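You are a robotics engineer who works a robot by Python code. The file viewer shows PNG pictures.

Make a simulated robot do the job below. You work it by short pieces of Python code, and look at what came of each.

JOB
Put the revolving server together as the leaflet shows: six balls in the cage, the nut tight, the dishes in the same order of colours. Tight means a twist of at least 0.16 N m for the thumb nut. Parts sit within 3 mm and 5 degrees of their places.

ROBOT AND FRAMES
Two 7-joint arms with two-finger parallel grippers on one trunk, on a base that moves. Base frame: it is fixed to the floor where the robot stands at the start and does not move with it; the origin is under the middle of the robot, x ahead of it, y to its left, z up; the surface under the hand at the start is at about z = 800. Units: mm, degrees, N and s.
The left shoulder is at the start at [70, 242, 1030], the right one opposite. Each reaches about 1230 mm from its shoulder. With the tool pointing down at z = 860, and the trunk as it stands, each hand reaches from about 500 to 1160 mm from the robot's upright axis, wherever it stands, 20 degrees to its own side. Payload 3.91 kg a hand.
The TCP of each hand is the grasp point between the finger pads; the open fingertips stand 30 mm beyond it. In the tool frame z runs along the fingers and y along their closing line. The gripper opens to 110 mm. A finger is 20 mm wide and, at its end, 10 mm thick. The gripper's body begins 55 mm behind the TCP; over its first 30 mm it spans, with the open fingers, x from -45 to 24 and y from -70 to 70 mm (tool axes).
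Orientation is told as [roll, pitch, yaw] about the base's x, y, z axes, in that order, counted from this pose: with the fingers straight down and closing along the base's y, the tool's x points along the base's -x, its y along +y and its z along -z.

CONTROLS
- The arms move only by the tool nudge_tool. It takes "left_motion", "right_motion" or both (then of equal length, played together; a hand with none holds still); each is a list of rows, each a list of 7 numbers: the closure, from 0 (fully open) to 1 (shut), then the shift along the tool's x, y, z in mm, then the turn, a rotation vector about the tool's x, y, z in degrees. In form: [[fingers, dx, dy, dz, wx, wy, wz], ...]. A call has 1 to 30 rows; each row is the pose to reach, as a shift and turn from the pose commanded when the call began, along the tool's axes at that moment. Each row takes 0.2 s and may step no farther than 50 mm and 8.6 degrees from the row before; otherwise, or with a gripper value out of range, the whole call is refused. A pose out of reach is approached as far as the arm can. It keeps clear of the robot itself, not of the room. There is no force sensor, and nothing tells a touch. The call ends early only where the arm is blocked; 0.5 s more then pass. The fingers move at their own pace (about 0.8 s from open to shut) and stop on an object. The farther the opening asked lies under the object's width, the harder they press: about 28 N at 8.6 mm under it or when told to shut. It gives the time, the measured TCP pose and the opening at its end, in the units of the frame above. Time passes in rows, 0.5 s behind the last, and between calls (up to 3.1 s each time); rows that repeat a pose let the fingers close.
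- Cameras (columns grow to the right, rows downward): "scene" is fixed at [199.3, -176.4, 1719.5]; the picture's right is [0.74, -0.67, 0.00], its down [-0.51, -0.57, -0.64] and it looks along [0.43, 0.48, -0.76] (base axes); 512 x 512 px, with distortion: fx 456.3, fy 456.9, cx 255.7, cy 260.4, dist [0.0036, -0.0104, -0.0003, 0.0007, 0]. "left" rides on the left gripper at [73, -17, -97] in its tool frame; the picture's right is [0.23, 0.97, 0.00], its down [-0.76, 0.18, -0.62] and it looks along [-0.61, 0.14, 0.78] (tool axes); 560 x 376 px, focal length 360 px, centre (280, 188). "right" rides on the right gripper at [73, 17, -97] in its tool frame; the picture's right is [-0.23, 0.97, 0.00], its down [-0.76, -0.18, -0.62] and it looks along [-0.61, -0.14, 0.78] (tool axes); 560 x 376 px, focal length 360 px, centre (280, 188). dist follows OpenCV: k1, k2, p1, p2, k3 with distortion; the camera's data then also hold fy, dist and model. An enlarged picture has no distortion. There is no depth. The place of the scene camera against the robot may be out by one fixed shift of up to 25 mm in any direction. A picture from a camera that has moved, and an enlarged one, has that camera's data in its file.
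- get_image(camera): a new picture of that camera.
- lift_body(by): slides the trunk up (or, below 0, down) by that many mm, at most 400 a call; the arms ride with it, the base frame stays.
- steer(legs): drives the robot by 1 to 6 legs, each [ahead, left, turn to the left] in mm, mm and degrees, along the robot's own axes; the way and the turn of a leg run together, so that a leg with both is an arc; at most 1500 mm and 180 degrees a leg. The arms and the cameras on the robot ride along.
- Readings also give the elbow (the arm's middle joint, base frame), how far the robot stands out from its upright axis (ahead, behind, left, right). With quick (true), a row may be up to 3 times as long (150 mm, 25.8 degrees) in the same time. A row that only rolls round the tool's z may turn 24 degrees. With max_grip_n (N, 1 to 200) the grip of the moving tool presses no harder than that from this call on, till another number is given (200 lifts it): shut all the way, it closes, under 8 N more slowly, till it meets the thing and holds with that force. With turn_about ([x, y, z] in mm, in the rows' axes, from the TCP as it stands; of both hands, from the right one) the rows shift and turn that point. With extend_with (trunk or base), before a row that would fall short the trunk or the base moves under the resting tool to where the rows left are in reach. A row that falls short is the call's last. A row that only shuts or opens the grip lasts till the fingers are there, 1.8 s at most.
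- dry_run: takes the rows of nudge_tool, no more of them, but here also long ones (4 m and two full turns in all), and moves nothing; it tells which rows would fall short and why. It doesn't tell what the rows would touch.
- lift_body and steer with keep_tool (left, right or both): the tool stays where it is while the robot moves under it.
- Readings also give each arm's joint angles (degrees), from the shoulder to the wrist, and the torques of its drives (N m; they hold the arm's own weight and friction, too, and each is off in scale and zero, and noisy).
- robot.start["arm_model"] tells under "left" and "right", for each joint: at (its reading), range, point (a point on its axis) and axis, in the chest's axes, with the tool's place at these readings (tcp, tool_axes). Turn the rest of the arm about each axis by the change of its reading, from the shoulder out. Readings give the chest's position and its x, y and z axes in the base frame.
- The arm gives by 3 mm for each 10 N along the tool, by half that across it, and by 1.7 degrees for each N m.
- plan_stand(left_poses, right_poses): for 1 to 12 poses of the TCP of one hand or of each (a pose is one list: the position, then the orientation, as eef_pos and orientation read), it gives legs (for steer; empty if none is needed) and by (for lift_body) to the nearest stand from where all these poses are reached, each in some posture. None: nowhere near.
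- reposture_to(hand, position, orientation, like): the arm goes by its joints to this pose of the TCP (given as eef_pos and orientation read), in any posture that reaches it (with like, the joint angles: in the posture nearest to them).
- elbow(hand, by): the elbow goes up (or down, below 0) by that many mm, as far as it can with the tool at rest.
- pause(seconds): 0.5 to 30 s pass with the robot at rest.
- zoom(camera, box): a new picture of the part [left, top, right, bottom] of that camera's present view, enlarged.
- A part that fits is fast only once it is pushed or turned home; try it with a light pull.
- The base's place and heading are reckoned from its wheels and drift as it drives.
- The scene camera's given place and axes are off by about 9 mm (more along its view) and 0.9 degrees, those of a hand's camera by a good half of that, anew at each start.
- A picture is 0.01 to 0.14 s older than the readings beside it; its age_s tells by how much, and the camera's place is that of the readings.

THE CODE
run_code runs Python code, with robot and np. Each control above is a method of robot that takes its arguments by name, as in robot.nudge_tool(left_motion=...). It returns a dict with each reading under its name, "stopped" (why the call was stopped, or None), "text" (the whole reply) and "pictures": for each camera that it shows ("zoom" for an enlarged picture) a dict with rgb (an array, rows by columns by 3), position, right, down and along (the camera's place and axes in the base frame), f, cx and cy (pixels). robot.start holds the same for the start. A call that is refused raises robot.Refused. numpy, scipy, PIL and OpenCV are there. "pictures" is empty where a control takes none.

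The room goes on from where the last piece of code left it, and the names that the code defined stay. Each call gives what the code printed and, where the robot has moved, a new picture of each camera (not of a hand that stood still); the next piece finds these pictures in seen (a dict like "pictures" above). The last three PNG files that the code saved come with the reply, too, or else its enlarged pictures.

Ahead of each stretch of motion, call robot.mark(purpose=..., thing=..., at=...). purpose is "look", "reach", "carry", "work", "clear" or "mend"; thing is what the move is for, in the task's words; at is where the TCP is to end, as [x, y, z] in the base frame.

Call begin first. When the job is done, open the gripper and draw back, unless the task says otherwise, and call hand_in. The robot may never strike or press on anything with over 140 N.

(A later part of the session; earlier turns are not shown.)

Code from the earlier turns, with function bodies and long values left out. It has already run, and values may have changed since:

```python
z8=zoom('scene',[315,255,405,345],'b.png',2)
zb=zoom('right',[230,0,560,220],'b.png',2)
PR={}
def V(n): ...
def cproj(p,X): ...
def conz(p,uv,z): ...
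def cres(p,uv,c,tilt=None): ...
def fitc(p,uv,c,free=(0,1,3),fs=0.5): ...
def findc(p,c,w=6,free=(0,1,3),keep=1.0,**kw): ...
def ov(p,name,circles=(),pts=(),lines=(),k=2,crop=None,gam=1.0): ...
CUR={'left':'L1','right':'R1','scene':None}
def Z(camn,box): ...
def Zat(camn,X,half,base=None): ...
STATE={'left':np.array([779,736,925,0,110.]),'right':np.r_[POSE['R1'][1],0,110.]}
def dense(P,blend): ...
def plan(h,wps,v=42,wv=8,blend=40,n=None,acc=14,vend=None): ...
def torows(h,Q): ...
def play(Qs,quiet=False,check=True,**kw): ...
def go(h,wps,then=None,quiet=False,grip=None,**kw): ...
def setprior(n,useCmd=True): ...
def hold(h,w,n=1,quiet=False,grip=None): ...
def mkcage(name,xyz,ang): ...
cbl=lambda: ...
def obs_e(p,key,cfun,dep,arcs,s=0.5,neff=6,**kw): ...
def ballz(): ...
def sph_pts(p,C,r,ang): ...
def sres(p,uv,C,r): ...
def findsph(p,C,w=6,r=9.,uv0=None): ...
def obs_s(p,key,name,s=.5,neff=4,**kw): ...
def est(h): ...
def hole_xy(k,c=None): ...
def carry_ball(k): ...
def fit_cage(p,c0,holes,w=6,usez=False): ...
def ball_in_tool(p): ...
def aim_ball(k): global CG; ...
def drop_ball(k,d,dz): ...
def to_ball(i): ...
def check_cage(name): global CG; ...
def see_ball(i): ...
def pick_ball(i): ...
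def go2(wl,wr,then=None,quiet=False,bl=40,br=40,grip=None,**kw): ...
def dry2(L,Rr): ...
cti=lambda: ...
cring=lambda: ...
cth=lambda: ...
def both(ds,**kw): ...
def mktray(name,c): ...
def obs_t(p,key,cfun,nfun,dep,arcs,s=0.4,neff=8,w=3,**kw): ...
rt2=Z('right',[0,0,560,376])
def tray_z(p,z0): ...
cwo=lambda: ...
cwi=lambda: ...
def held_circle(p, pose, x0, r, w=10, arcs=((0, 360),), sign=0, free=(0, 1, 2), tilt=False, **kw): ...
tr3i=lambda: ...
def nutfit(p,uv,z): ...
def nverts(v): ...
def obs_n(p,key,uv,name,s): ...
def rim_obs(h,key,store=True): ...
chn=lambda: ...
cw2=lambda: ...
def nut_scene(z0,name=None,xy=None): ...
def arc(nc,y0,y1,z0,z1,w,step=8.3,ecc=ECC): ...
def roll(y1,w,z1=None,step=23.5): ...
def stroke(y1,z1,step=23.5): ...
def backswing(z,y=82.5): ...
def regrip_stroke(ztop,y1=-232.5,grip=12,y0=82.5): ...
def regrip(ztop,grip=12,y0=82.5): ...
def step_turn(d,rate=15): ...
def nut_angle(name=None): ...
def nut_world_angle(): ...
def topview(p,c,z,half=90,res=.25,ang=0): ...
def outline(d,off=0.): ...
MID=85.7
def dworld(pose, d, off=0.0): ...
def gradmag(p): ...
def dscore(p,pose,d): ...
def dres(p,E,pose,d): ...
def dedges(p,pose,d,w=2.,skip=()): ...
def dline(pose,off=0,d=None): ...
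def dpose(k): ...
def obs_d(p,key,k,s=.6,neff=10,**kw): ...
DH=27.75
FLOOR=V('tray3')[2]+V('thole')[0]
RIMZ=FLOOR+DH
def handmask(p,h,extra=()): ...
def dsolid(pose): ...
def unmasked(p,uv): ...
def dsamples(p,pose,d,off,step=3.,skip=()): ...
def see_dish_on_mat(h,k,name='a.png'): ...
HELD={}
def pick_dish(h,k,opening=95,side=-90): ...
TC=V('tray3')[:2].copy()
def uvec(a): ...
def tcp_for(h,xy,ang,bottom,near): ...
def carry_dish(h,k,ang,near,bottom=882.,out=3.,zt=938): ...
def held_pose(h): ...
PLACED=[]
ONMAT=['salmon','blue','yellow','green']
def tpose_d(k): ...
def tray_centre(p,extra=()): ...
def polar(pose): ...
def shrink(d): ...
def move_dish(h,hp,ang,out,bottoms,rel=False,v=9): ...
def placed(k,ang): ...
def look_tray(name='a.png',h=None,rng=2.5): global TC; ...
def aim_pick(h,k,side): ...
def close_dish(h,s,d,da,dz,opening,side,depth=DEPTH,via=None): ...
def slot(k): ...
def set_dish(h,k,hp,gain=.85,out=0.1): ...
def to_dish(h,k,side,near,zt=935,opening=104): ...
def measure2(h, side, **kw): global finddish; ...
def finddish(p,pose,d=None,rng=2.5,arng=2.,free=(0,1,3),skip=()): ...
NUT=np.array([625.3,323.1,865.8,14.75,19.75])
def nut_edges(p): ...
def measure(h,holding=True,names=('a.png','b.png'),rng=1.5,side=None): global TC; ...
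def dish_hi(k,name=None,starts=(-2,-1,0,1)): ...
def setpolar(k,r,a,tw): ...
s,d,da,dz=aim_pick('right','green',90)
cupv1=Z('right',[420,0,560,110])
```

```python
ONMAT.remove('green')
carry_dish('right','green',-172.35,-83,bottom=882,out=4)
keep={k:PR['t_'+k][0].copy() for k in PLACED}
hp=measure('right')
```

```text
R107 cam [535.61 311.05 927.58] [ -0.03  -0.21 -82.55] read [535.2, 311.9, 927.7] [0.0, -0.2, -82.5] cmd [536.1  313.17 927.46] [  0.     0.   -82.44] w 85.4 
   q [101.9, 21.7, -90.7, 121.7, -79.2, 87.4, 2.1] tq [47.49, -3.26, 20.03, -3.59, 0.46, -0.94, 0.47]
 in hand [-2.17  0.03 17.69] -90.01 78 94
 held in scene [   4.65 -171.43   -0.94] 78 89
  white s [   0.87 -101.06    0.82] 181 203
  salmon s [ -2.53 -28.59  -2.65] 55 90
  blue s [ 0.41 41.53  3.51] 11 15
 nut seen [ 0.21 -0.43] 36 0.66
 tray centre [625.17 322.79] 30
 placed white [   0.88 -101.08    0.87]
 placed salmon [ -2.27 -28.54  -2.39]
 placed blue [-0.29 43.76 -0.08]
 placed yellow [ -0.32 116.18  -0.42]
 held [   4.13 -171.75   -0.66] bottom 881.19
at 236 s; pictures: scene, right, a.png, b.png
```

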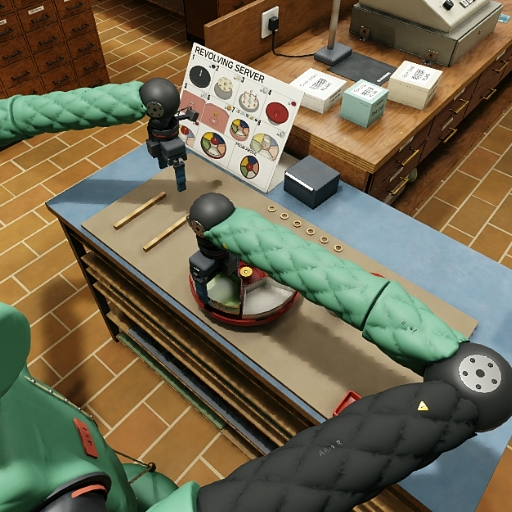

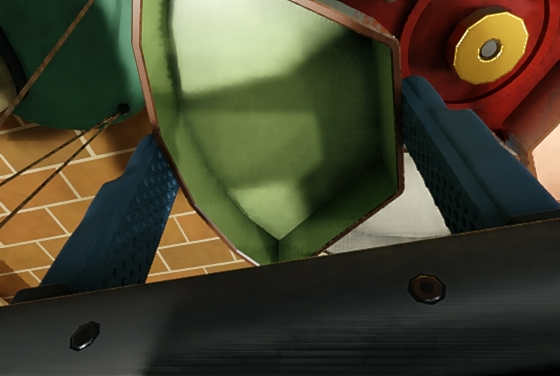

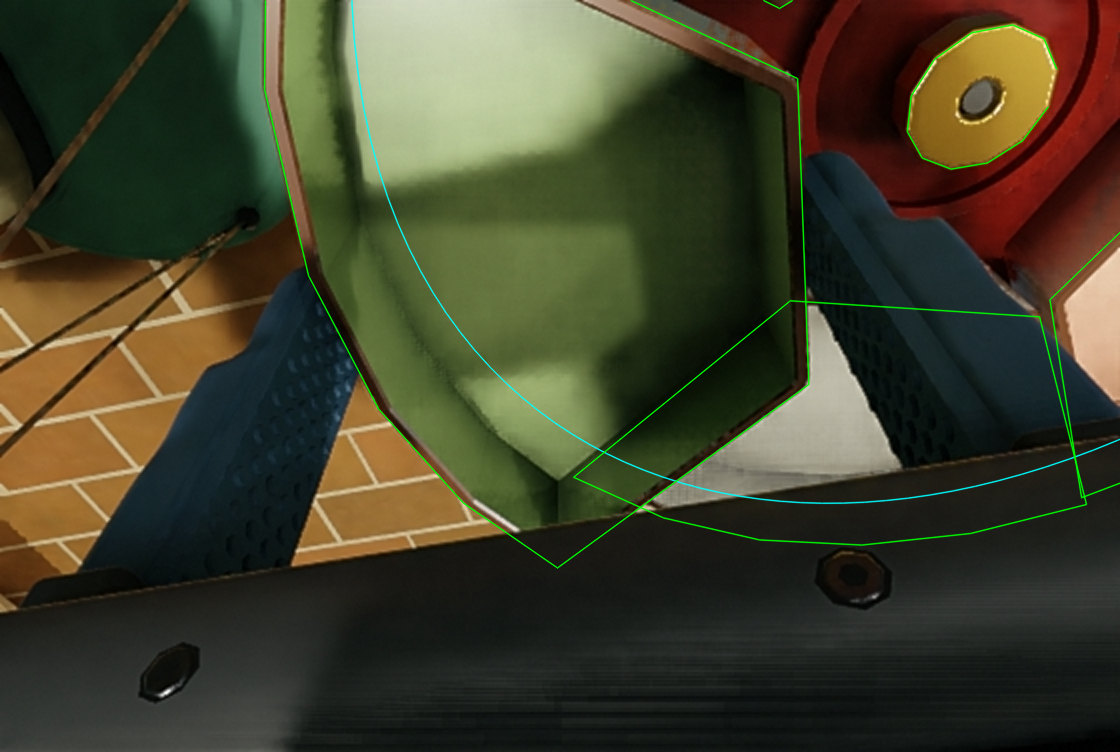

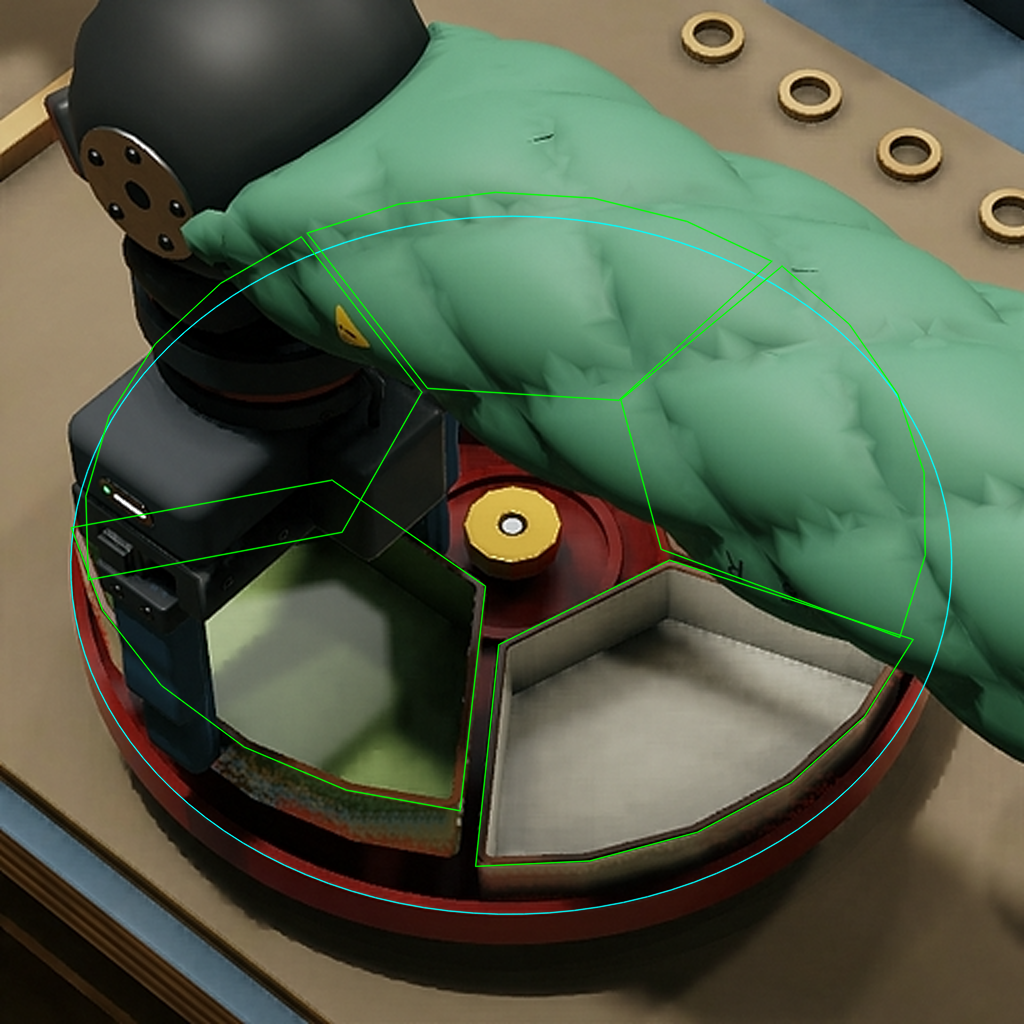

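```python
PR['t_salmon'][0][:]=keep['salmon']
robot.mark(purpose='carry',thing='green dish',at=[*(TC+MID*uvec(-172.5)),RIMZ+17.3])
move_dish('right',hp,-172.5,0.7,[(0.15,872),(1,864),(1,861.5)])
allp=PLACED[:];PLACED[:]=['white'];hp=measure('right');PLACED[:]=allp
```

```text
move [2.29 1.14] -0.06
R108 cam [537.83 313.3  910.06] [  0.01  -0.13 -82.57] read [539.3, 313.9, 909.7] [0.0, -0.2, -82.5] cmd [538.39 314.3  907.77] [  0.     0.   -82.49] w 85.4 
   q [100.7, 21.4, -91.7, 121.5, -80.9, 86.7, 2.1] tq [47.21, -4.18, 20.6, -2.76, 0.49, -0.86, 0.39]
 in hand [-2.16  0.03 17.7 ] -90.04 77 94
 held in scene [   0.86 -172.79    0.54] 73 89
  white s [   0.95 -101.08    0.73] 163 186
 nut seen [-0.43 -0.37] 30 0.39
 tray centre [625.23 322.7 ] 23
 placed white [   1.02 -101.14    0.74]
 held [   0.86 -172.81    0.39] bottom 863.28
at 237 s; pictures: scene, right, a.png, b.png
```

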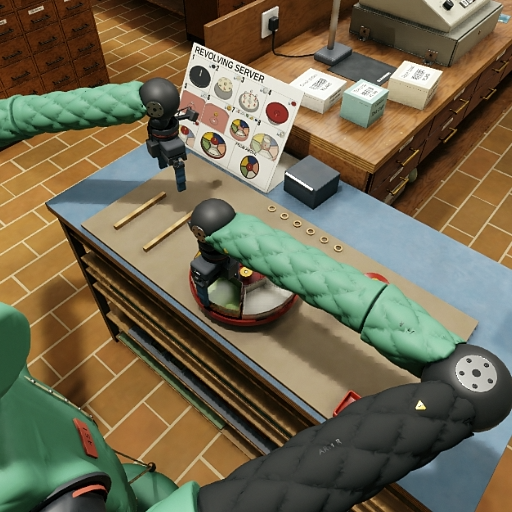

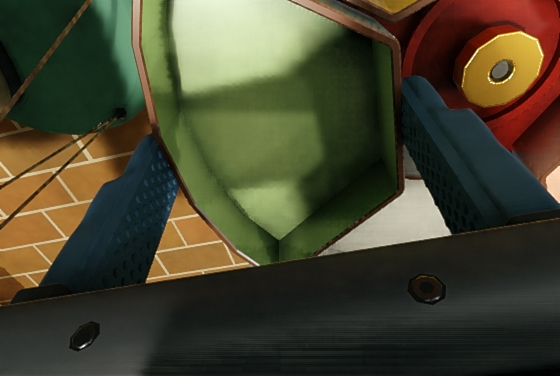

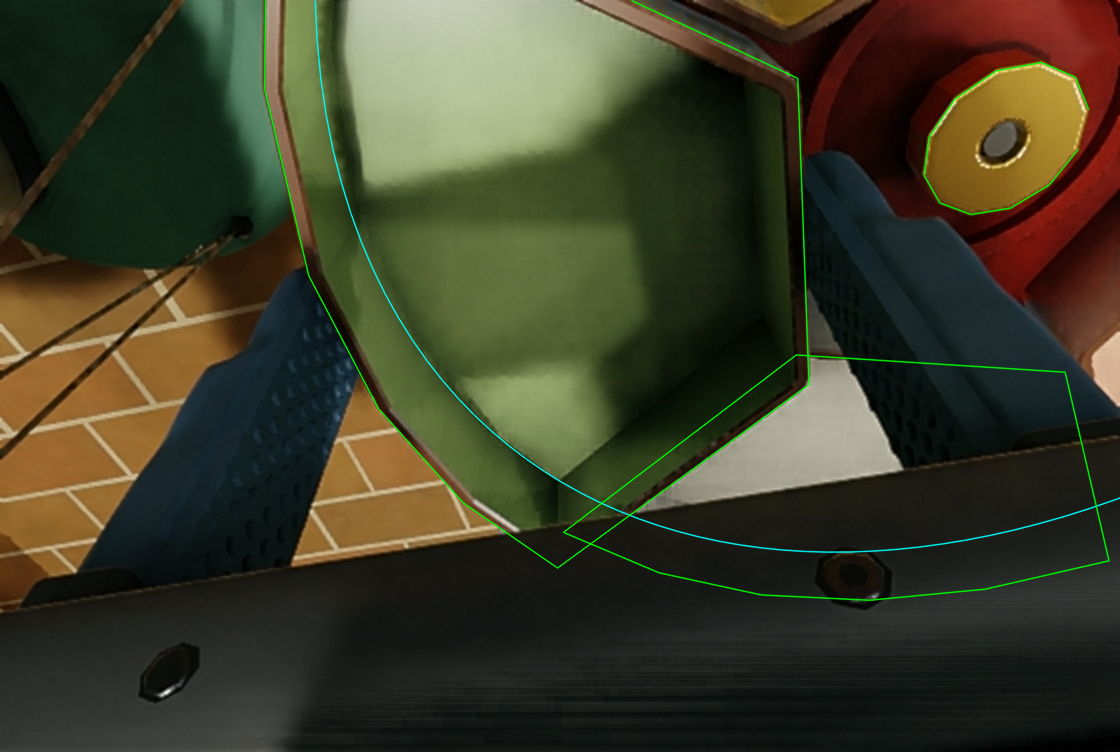

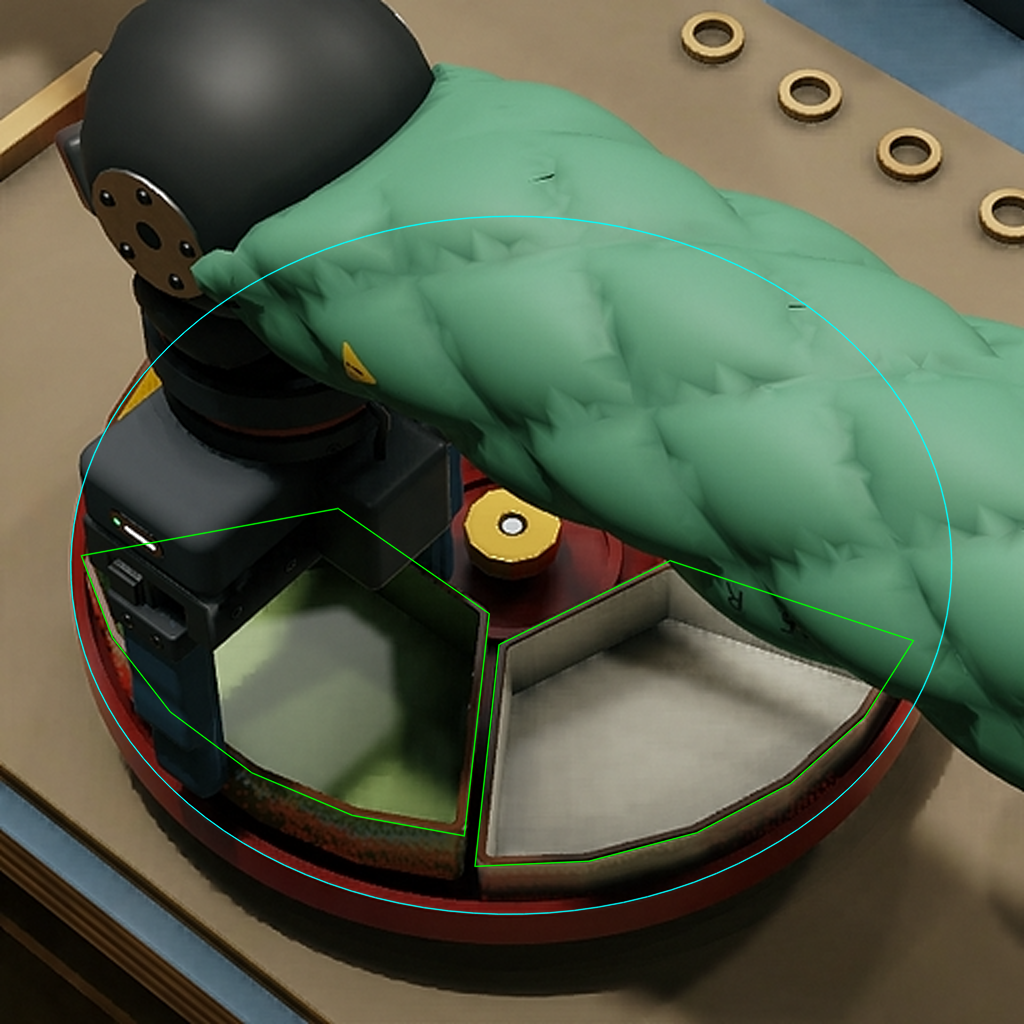

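```python
robot.mark(purpose='carry',thing='green dish',at=[*(TC+MID*uvec(-172.5)),RIMZ+17.7])
s=STATE['right'].copy();dz=s[2]-(hp[2]-DH)-.3
d=np.array([0.7,-0.1])
go('right',[np.r_[s[:2]+d,b+dz,s[3],s[4]] for b in(hp[2]-DH-1,FLOOR-.5)],blend=.8,v=5,acc=3,vend=2);setprior(CUR['right'])
allp=PLACED[:];PLACED[:]=['white'];hp=measure('right');PLACED[:]=allp
```

```text
R109 cam [539.35 313.77 894.13] [  0.04  -0.27 -82.46] read [539.1, 313.7, 894.6] [-0.1, -0.2, -82.5] cmd [539.09 314.2  893.49] [  0.     0.   -82.49] w 85.4 
   q [99.8, 21.4, -92.6, 121.7, -82.2, 86.2, 2.2] tq [47.8, -4.46, 20.29, -2.15, 0.75, -0.66, 0.34]
 in hand [-2.08 -0.02 17.16] -90.56 71 91
 held in scene [   0.63 -172.55    0.41] 76 86
  white s [   1.27 -101.19    0.98] 129 155
 nut seen [-0.19 -0.01] 24 0.67
 tray centre [624.8  322.43] 6
 placed white [   1.32 -101.19    1.  ]
 held [   0.51 -172.58    0.19] bottom 848.6
at 238 s; pictures: scene, right, a.png, b.png
```

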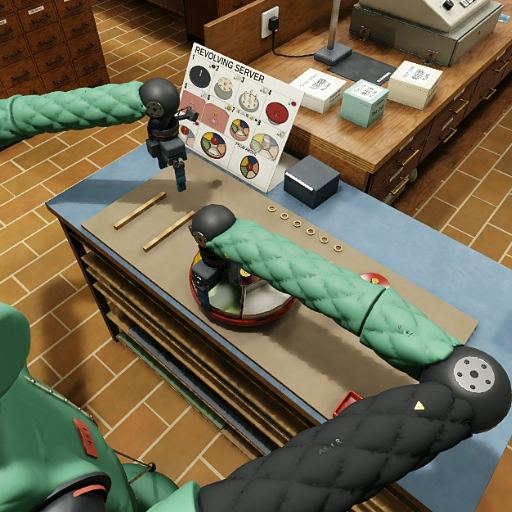

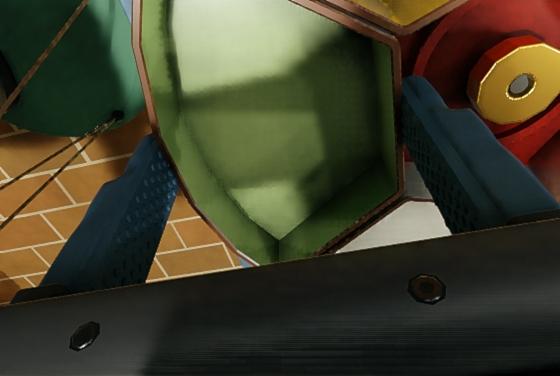

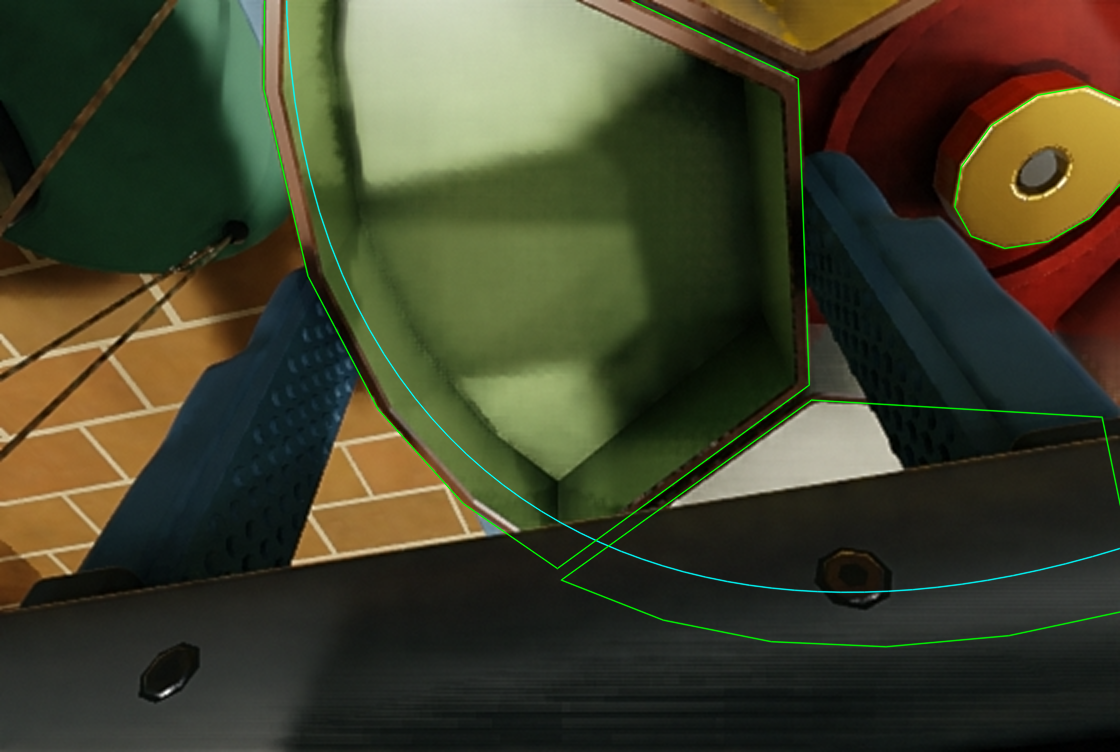

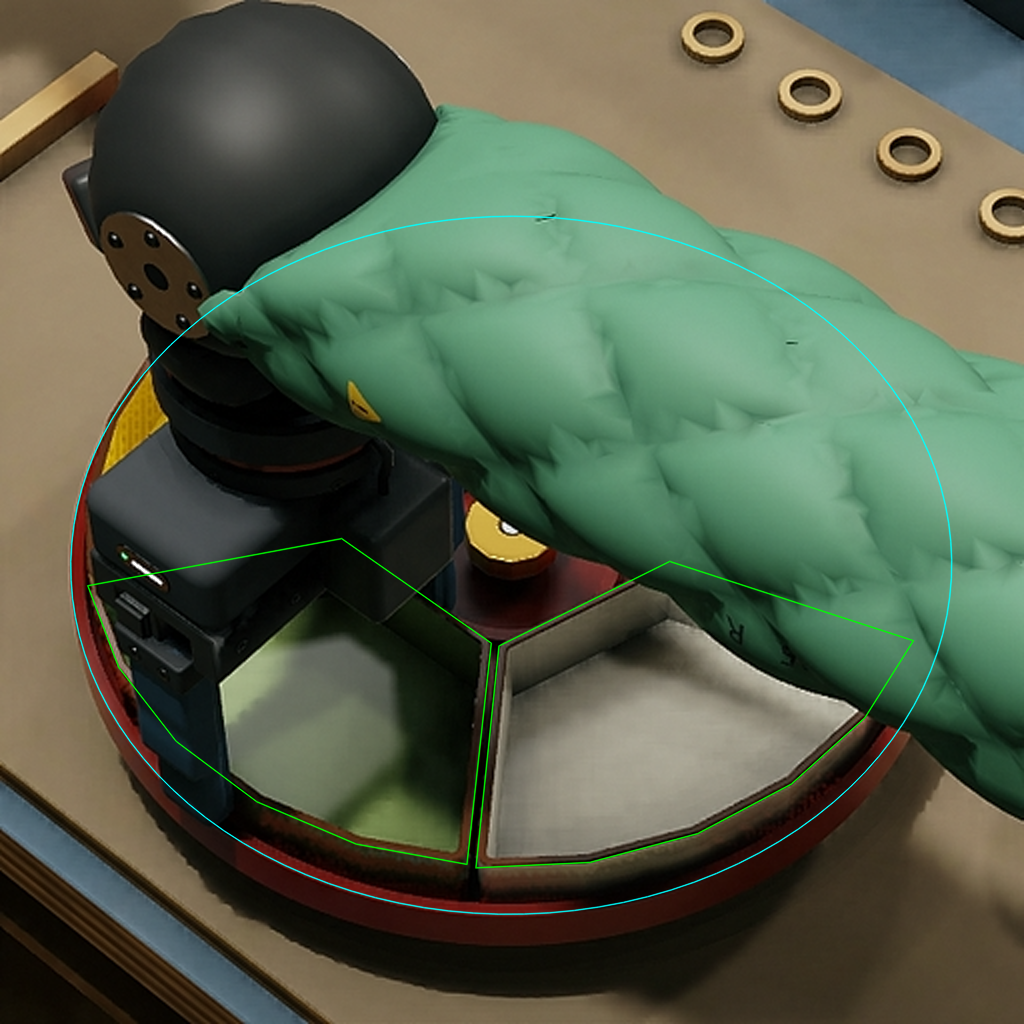

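```python
ov(z8,'a.png');ov(cupv1,'b.png');
for nm in ('zb','r1','rt2'):
    p=globals()[nm];print(nm,p['rgb'].shape,[k for k in p if k not in('rgb',)],p['position'],cproj(p,[754,130,867]),cproj(p,[851,110,825]))
```

```text
zb (376, 560, 3) ['position', 'right', 'down', 'along', 'f', 'cx', 'cy', 'age_s', 'cam', 'R0', 't0', 'pose', 'gm', ('g', 0.6)] [ 665.7   -3.9 1153.9] [[455.38 -14.13]] [[360.6  168.41]]
r1 (376, 560, 3) ['position', 'right', 'down', 'along', 'f', 'cx', 'cy', 'age_s', 'cam', 'R0', 't0', 'pose'] [ 663.5   -6.2 1154.6] [[454.86 -12.45]] [[361.24 168.78]]
rt2 (376, 560, 3) ['position', 'right', 'down', 'along', 'f', 'cx', 'cy', 'age_s', 'cam', 'R0', 't0', 'pose', ('g', 0.8), 'gm', ('g', 0.6)] [ 585.4  192.9 1012.8] [[166.06 252.86]] [[175.05 292.23]]
at 238 s; pictures: a.png, b.png
```

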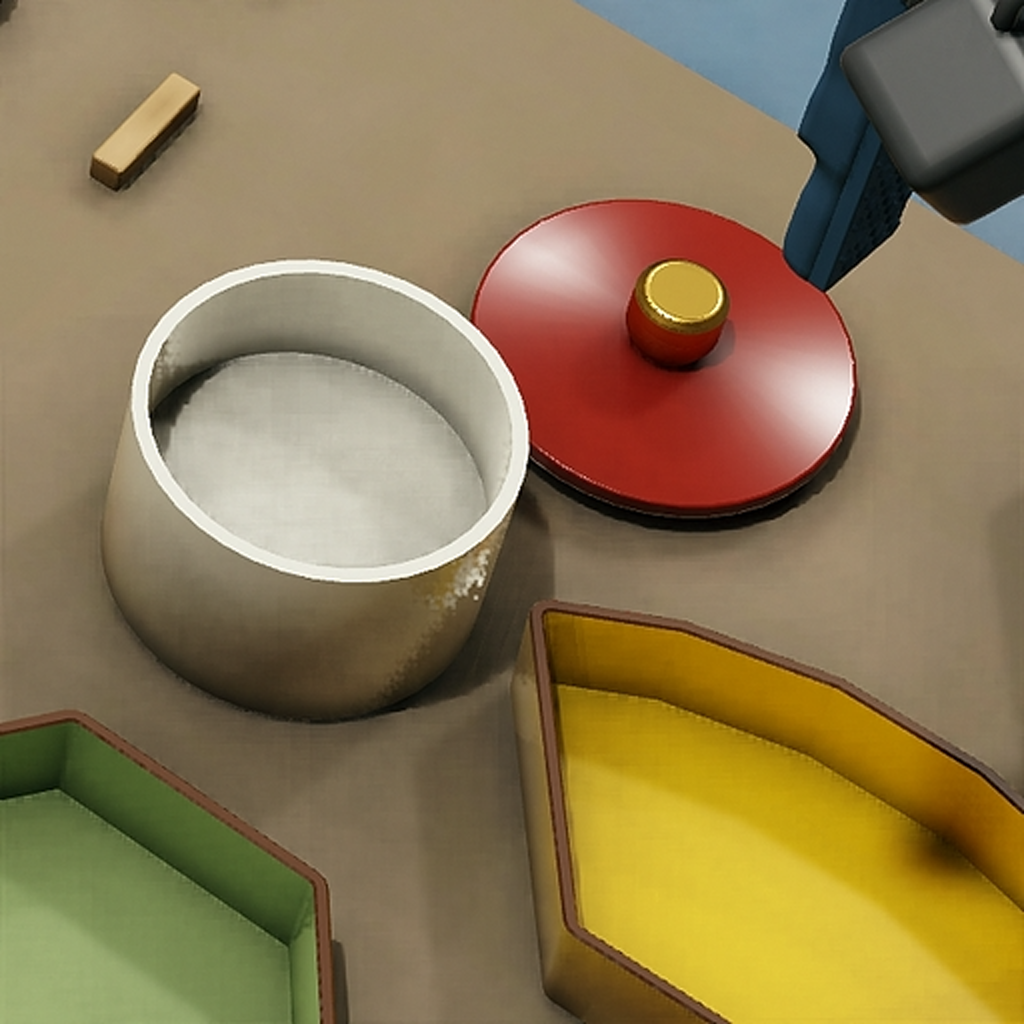

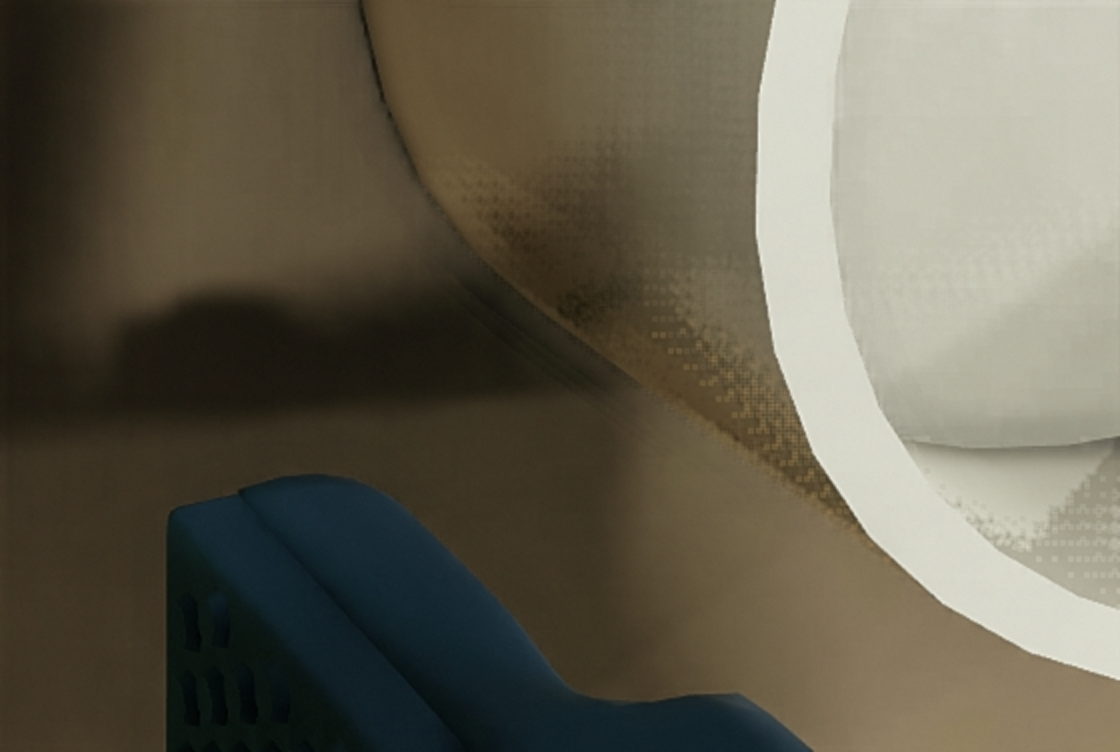

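```python
from scipy.optimize import least_squares
rim=np.array([(133,400),(529,440),(310,260),(350,582)])/2
for z in(860,865,870):
    P=conz(z8,rim,z);c,r=fitc(z8,rim,np.r_[P.mean(0),39],(0,1,3));print(z,c)
c,uvs,rms=findc(z8,c,w=4,sign=-1);print(c,len(uvs),rms)
hv=np.array([(777,0),(759,95),(757,230),(775,350),(812,455),(870,540),(943,605),(1030,652),(1119,680)])/2
def f(x): return np.r_[cres(z8,uvs,x)/np.sqrt(len(uvs)/10),cres(cupv1,hv,x)/3]
o=least_squares(f,c);CUP=o.x;print(CUP,np.abs(o.fun).max())
ov(z8,'a.png',[CUP,np.r_[CUP[:2],811.4,CUP[3]]]);ov(cupv1,'b.png',[CUP,np.r_[CUP[:2],811.4,CUP[3]]]);ov(rt2,'c.png',[CUP,np.r_[CUP[:2],811.4,CUP[3]]])
```

```text
860 [758.76 131.48 860.    40.07]
865 [755.42 129.67 865.    39.84]
870 [752.09 127.86 870.    39.61]
[751.97 127.94 870.    39.69] 72 0.08469250047127994
[756.45 130.59 862.6   40.2 ] 1.0378211605598178
at 238 s; pictures: a.png, b.png, c.png
```

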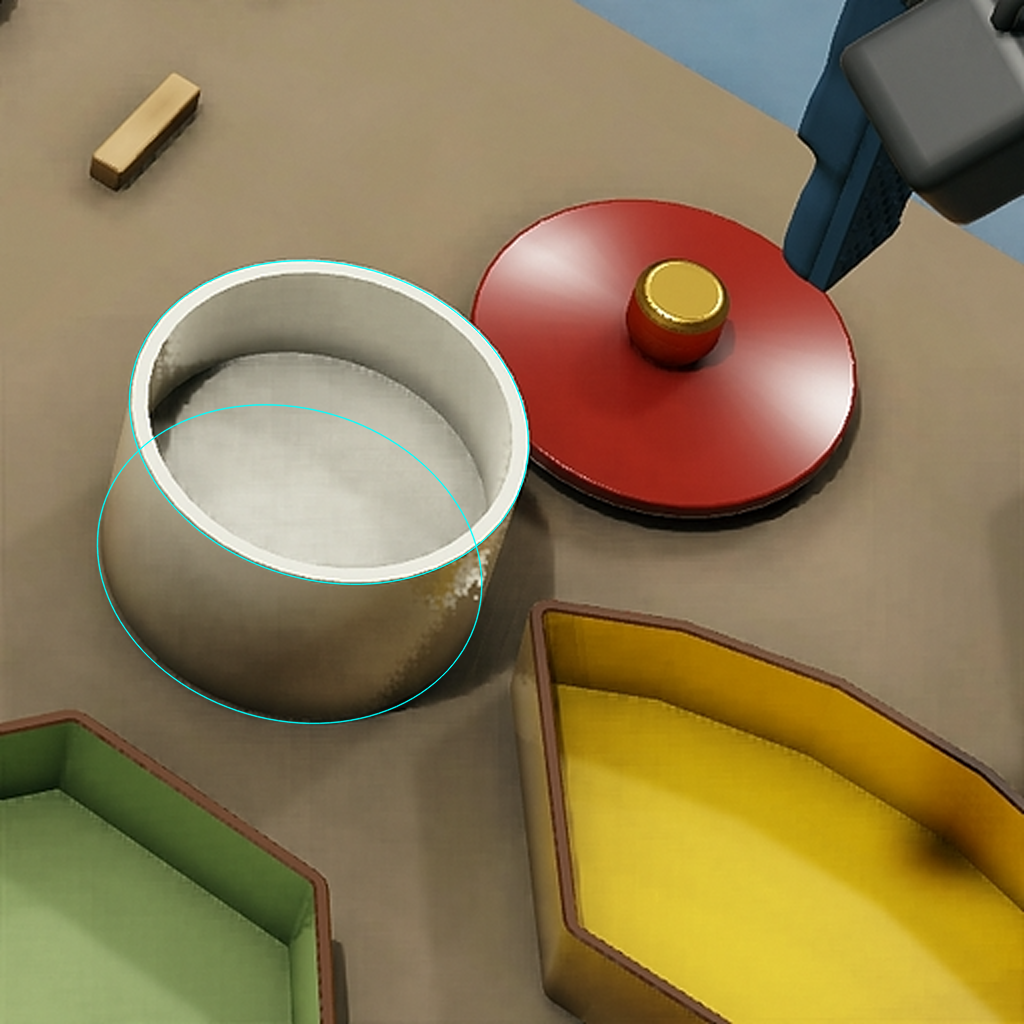

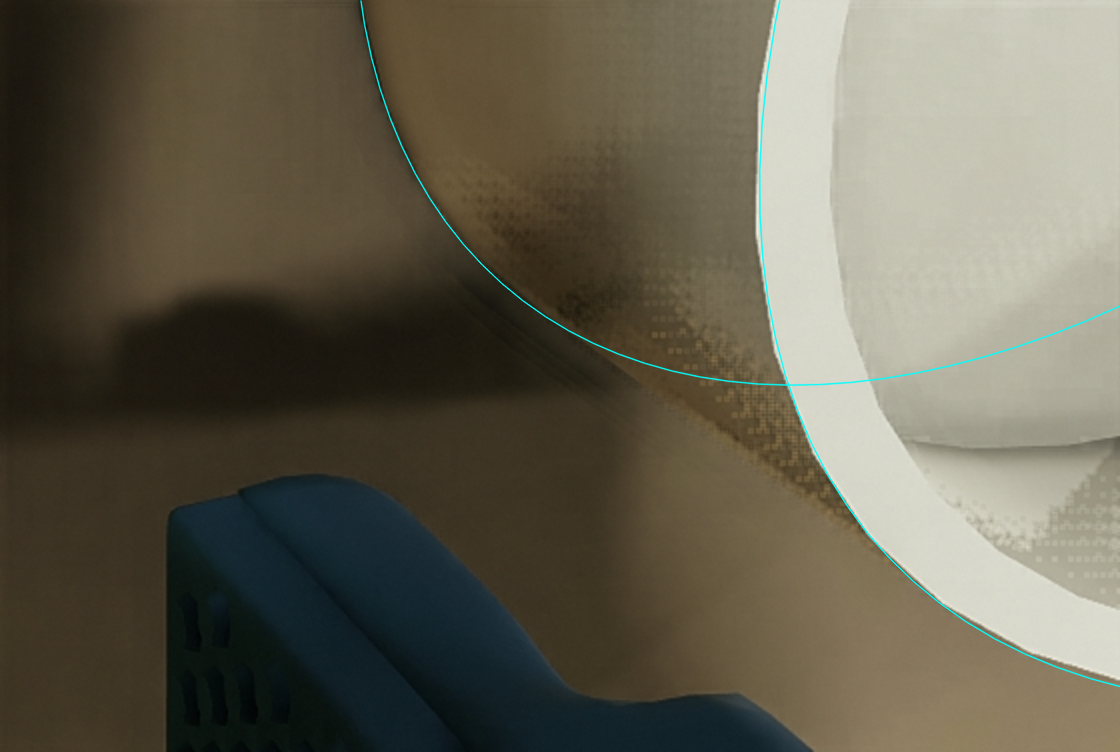

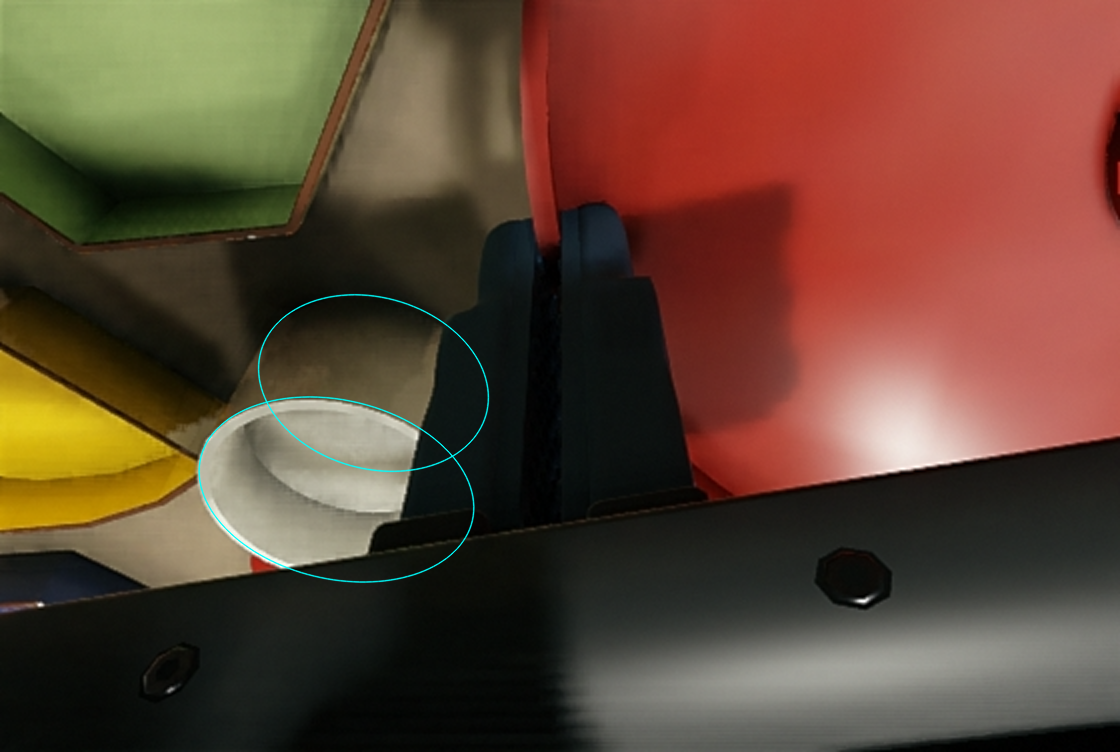

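```python
CUP=np.array([756.9,130.7,862.3,40.0])
ci,uv,rms=findc(z8,np.r_[CUP[:3],37],w=3,sign=1);print('inner',ci,rms)
fl=np.array([(200,375),(240,356),(285,351),(340,359),(400,386),(450,425),(480,472)])/2
c,r=fitc(z8,fl,np.r_[CUP[:2],832,ci[3]],(2,));print('floor',c,r)
lid=np.array([(473,315),(857,380),(630,199),(690,508)])/2
for z in (816,819,822):
    c,r=fitc(z8,lid,np.r_[851,110,z,41],(0,1,3));print(c,r)
p=Z('scene',[195,95,295,195]);ov(p,'a.png')
ov(zb,'b.png',[c],k=3,crop=(800,250,1400,750))
ov(z8,'c.png',k=5,crop=(1100,430,2250,1400),gam=.7)
```

```text
inner [757.12 130.72 862.3   36.75] 0.09188587682181872
floor [756.9  130.7  834.9   36.75] [ 1.71 -0.32 -0.3   0.25  1.23  0.11 -0.72]
[855.68 110.93 816.    41.2 ] [ 0.21  0.19 -0.34 -0.26]
[853.45 109.97 819.    41.07] [ 0.21  0.19 -0.34 -0.26]
[851.23 109.   822.    40.93] [ 0.21  0.19 -0.34 -0.26]
at 238 s; pictures: a.png, b.png, c.png
```

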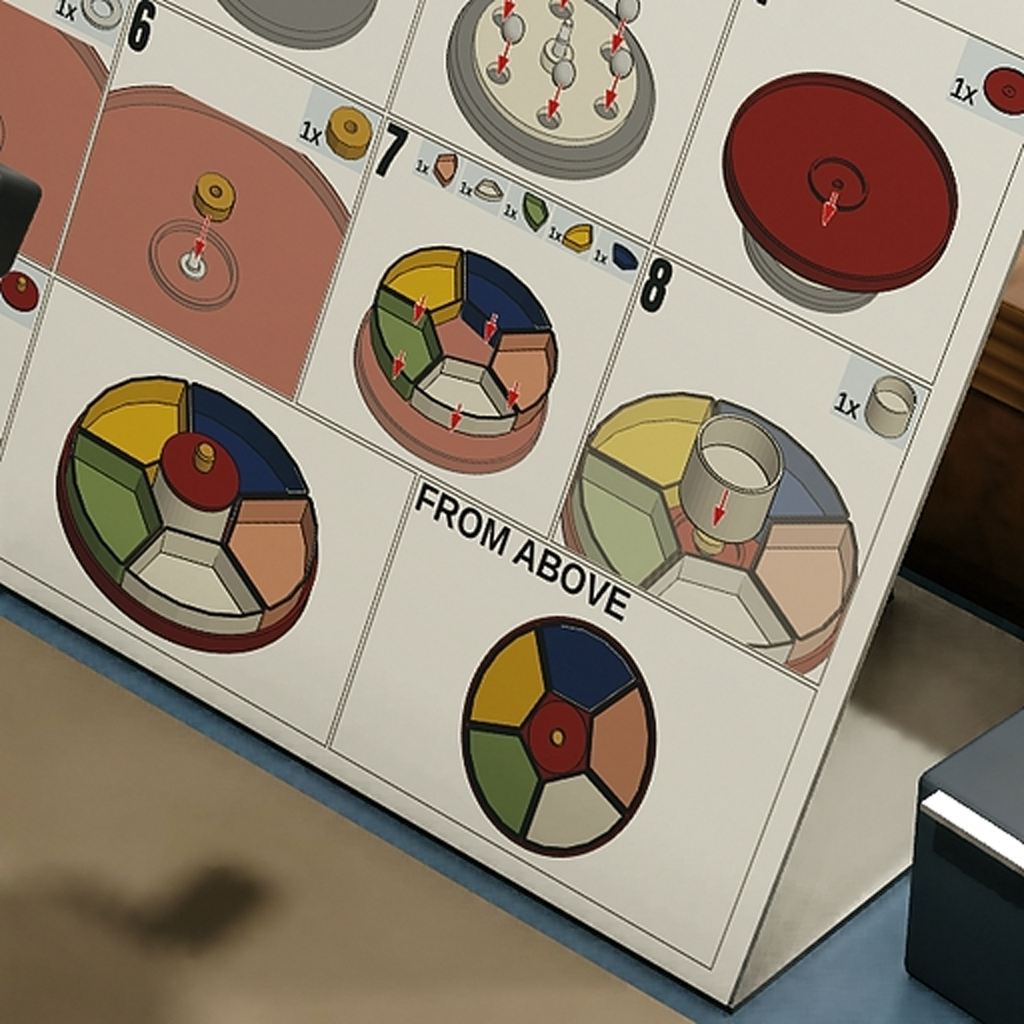

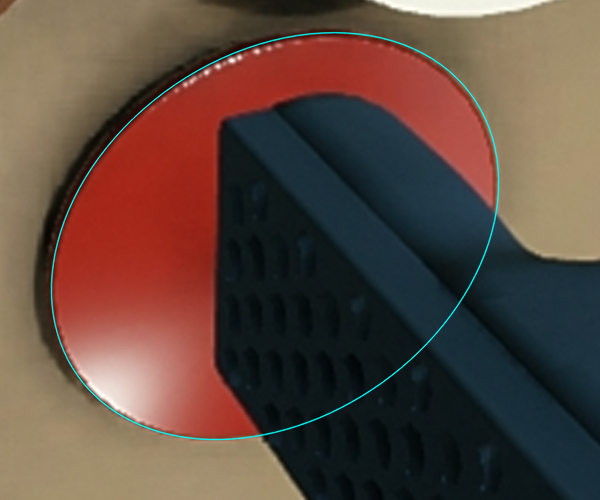

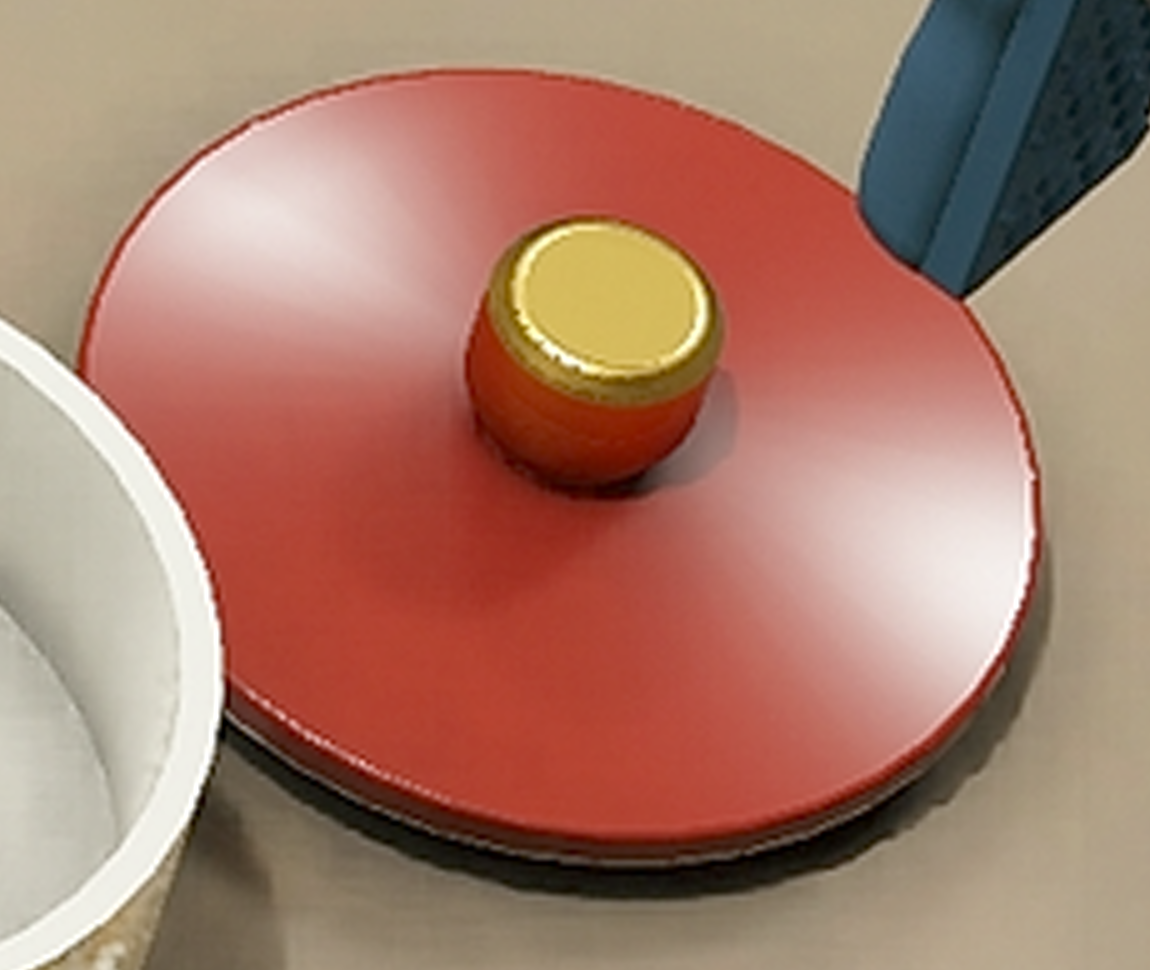

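```python
s=STATE['right'].copy()
robot.mark(purpose='clear',thing='green dish',at=[s[0],s[1],940])
hold('right',93,quiet=True);placed('green',-172.6)
robot.mark(purpose='reach',thing='cup',at=[757,130.7,876.3])
go('right',[[s[0],s[1],945,s[3],94],[757,131.5,940,-125,104],[757,131.5,900,-125,104],[757,131.5,875.3,-125,98]],blend=[26,28,5],v=42,vend=6);setprior(CUR['right'])
p=Z('right',[0,0,560,376]);ov(p,'a.png',[CUP,np.r_[CUP[:2],811.4,CUP[3]]])
look_tray('b.png',rng=1.2);
```

```text
R111 cam [758.59 131.12 876.48] [  -0.07   -0.36 -125.19] read [757.8, 130.5, 877.0] [0.0, -0.5, -125.3] cmd [757.  131.5 875.3] [   0.    0. -125.] w 98.3 
   q [98.9, 36.3, -96.9, 104.0, -83.7, 86.8, 12.2] tq [51.09, -7.12, 21.17, -1.9, 0.52, -0.73, 0.31]
white 199 215; salmon 205 215; blue 157 182; yellow 157 209; green 198 215; centre [624.92 322.54] 33
  white [   1.02 -101.19    1.07]
  salmon [ -0.43 -28.43  -0.87]
  blue [-0.79 43.68 -0.01]
  yellow [ -0.67 116.45  -0.85]
  green [   0.48 -172.69    0.15]
at 243 s; pictures: scene, right, a.png, b.png
```

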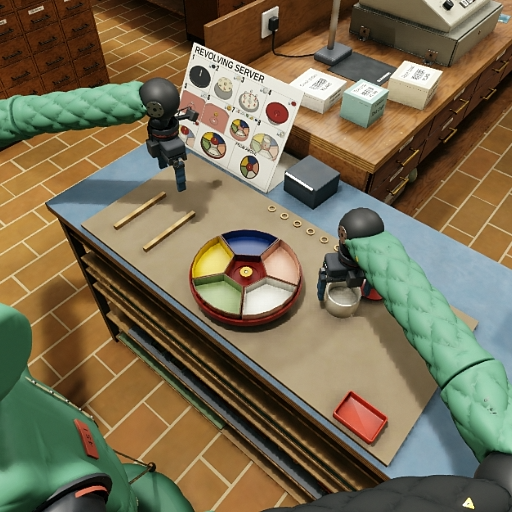

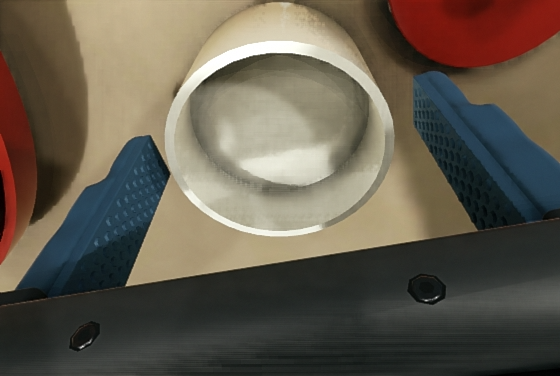

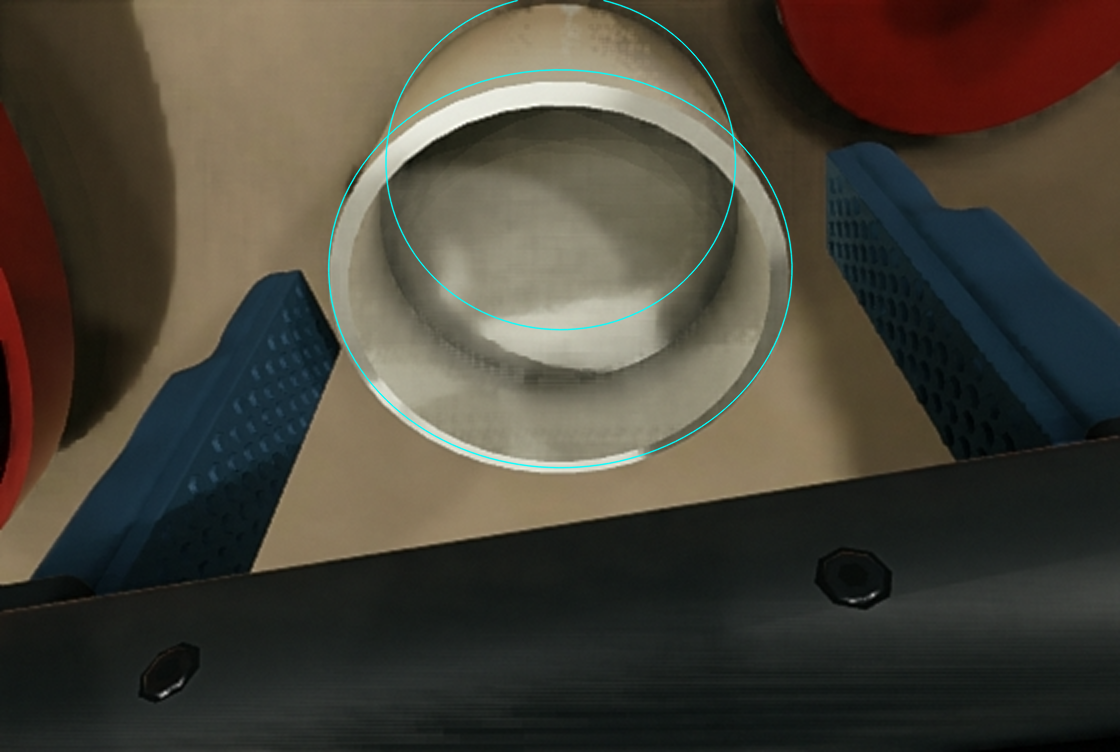

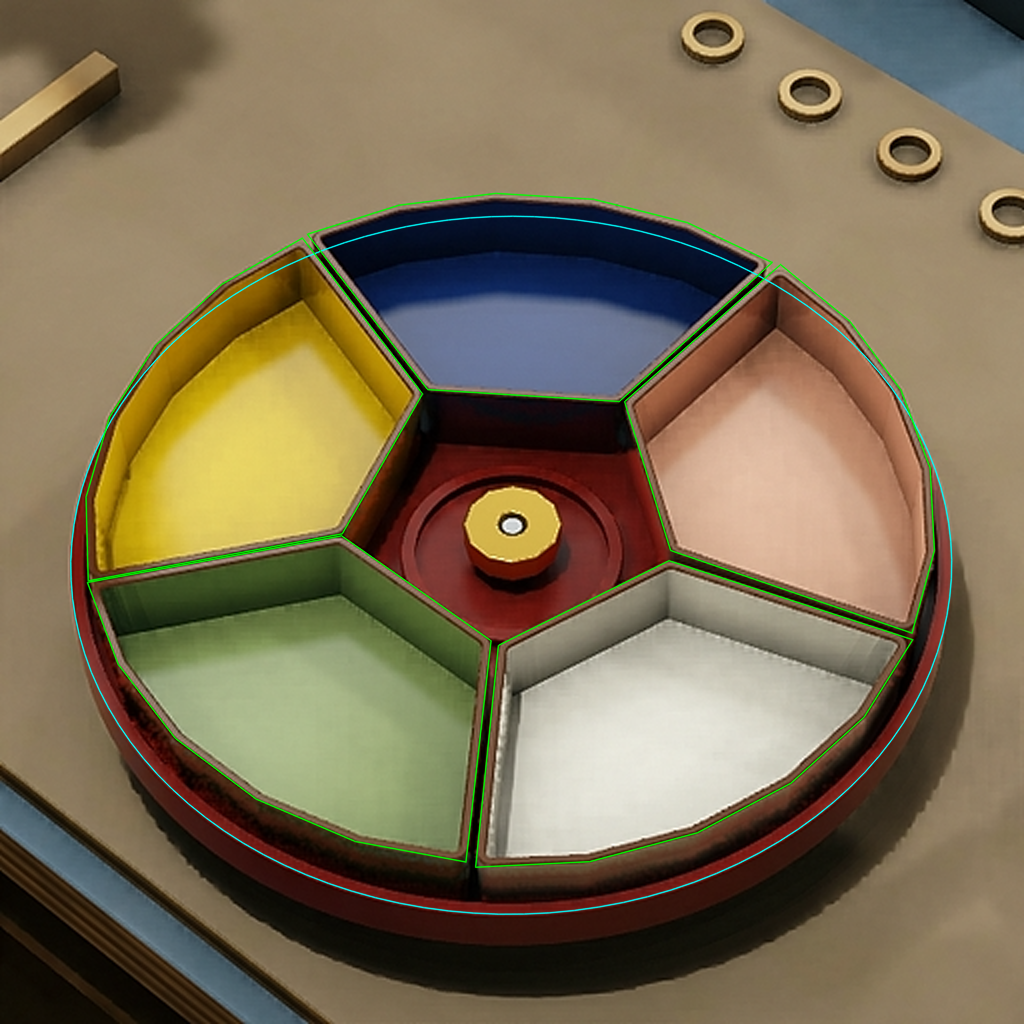

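```python
def cup_in_hand(x0=(0,0,14),name='a.png',w=8):
    p=Z('right',[100,0,480,255]);R,t,_=est('right')
    o,c,uv,rr=held_circle(p,CUR['right'],x0,40.,w=w,sign=-1,ch=[0,0,1])
    ci,uv2,rms=findc(p,np.r_[c[:3],36.75],w=4,free=(0,1,3),sign=1)
    print('cup in tool',o,'world',c,len(uv),np.abs(rr).mean().round(2),'inner',ci,len(uv2),round(rms,2))
    ov(p,name,[c,ci,np.r_[c[:2],c[2]-51,40]],pts=[uv]);return o,c,p
o,c,pcup=cup_in_hand((-2,0,14))
ps=Zat('scene',np.r_[TC,855],43)
ring,uv,rms=findc(ps,np.r_[TC,853.4,30.],w=4,sign=1,a0=-30,a1=130,N=60,free=(0,1));print('ring inner',ring,len(uv),rms)
ring2,uv2,rms=findc(ps,np.r_[TC,853.4,34.2],w=4,sign=0,a0=-30,a1=160,N=60,free=(0,1));print('ring outer',ring2,len(uv2),rms)
print(NUT,TC,np.mean([tpose_d(k)[:2] for k in PLACED],0))
ov(ps,'b.png',[ring,ring2],lines=[nverts(NUT)],k=4,crop=(600,600,1450,1450),gam=.6);
```

```text
cup in tool [-2.17 -0.89 13.71] world [755.55 129.82 862.33  40.  ] 74 0.2 inner [755.56 129.84 862.33  36.69] 52 0.28
ring inner [624.91 322.58 853.4   30.  ] 60 0.05591115266327022
ring outer [624.79 322.38 853.4   34.2 ] 59 0.40437046781492664
[625.3  323.1  865.8   14.75  19.75] [625.24 322.86] [624.49 322.49]
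at 243 s; pictures: a.png, b.png
```

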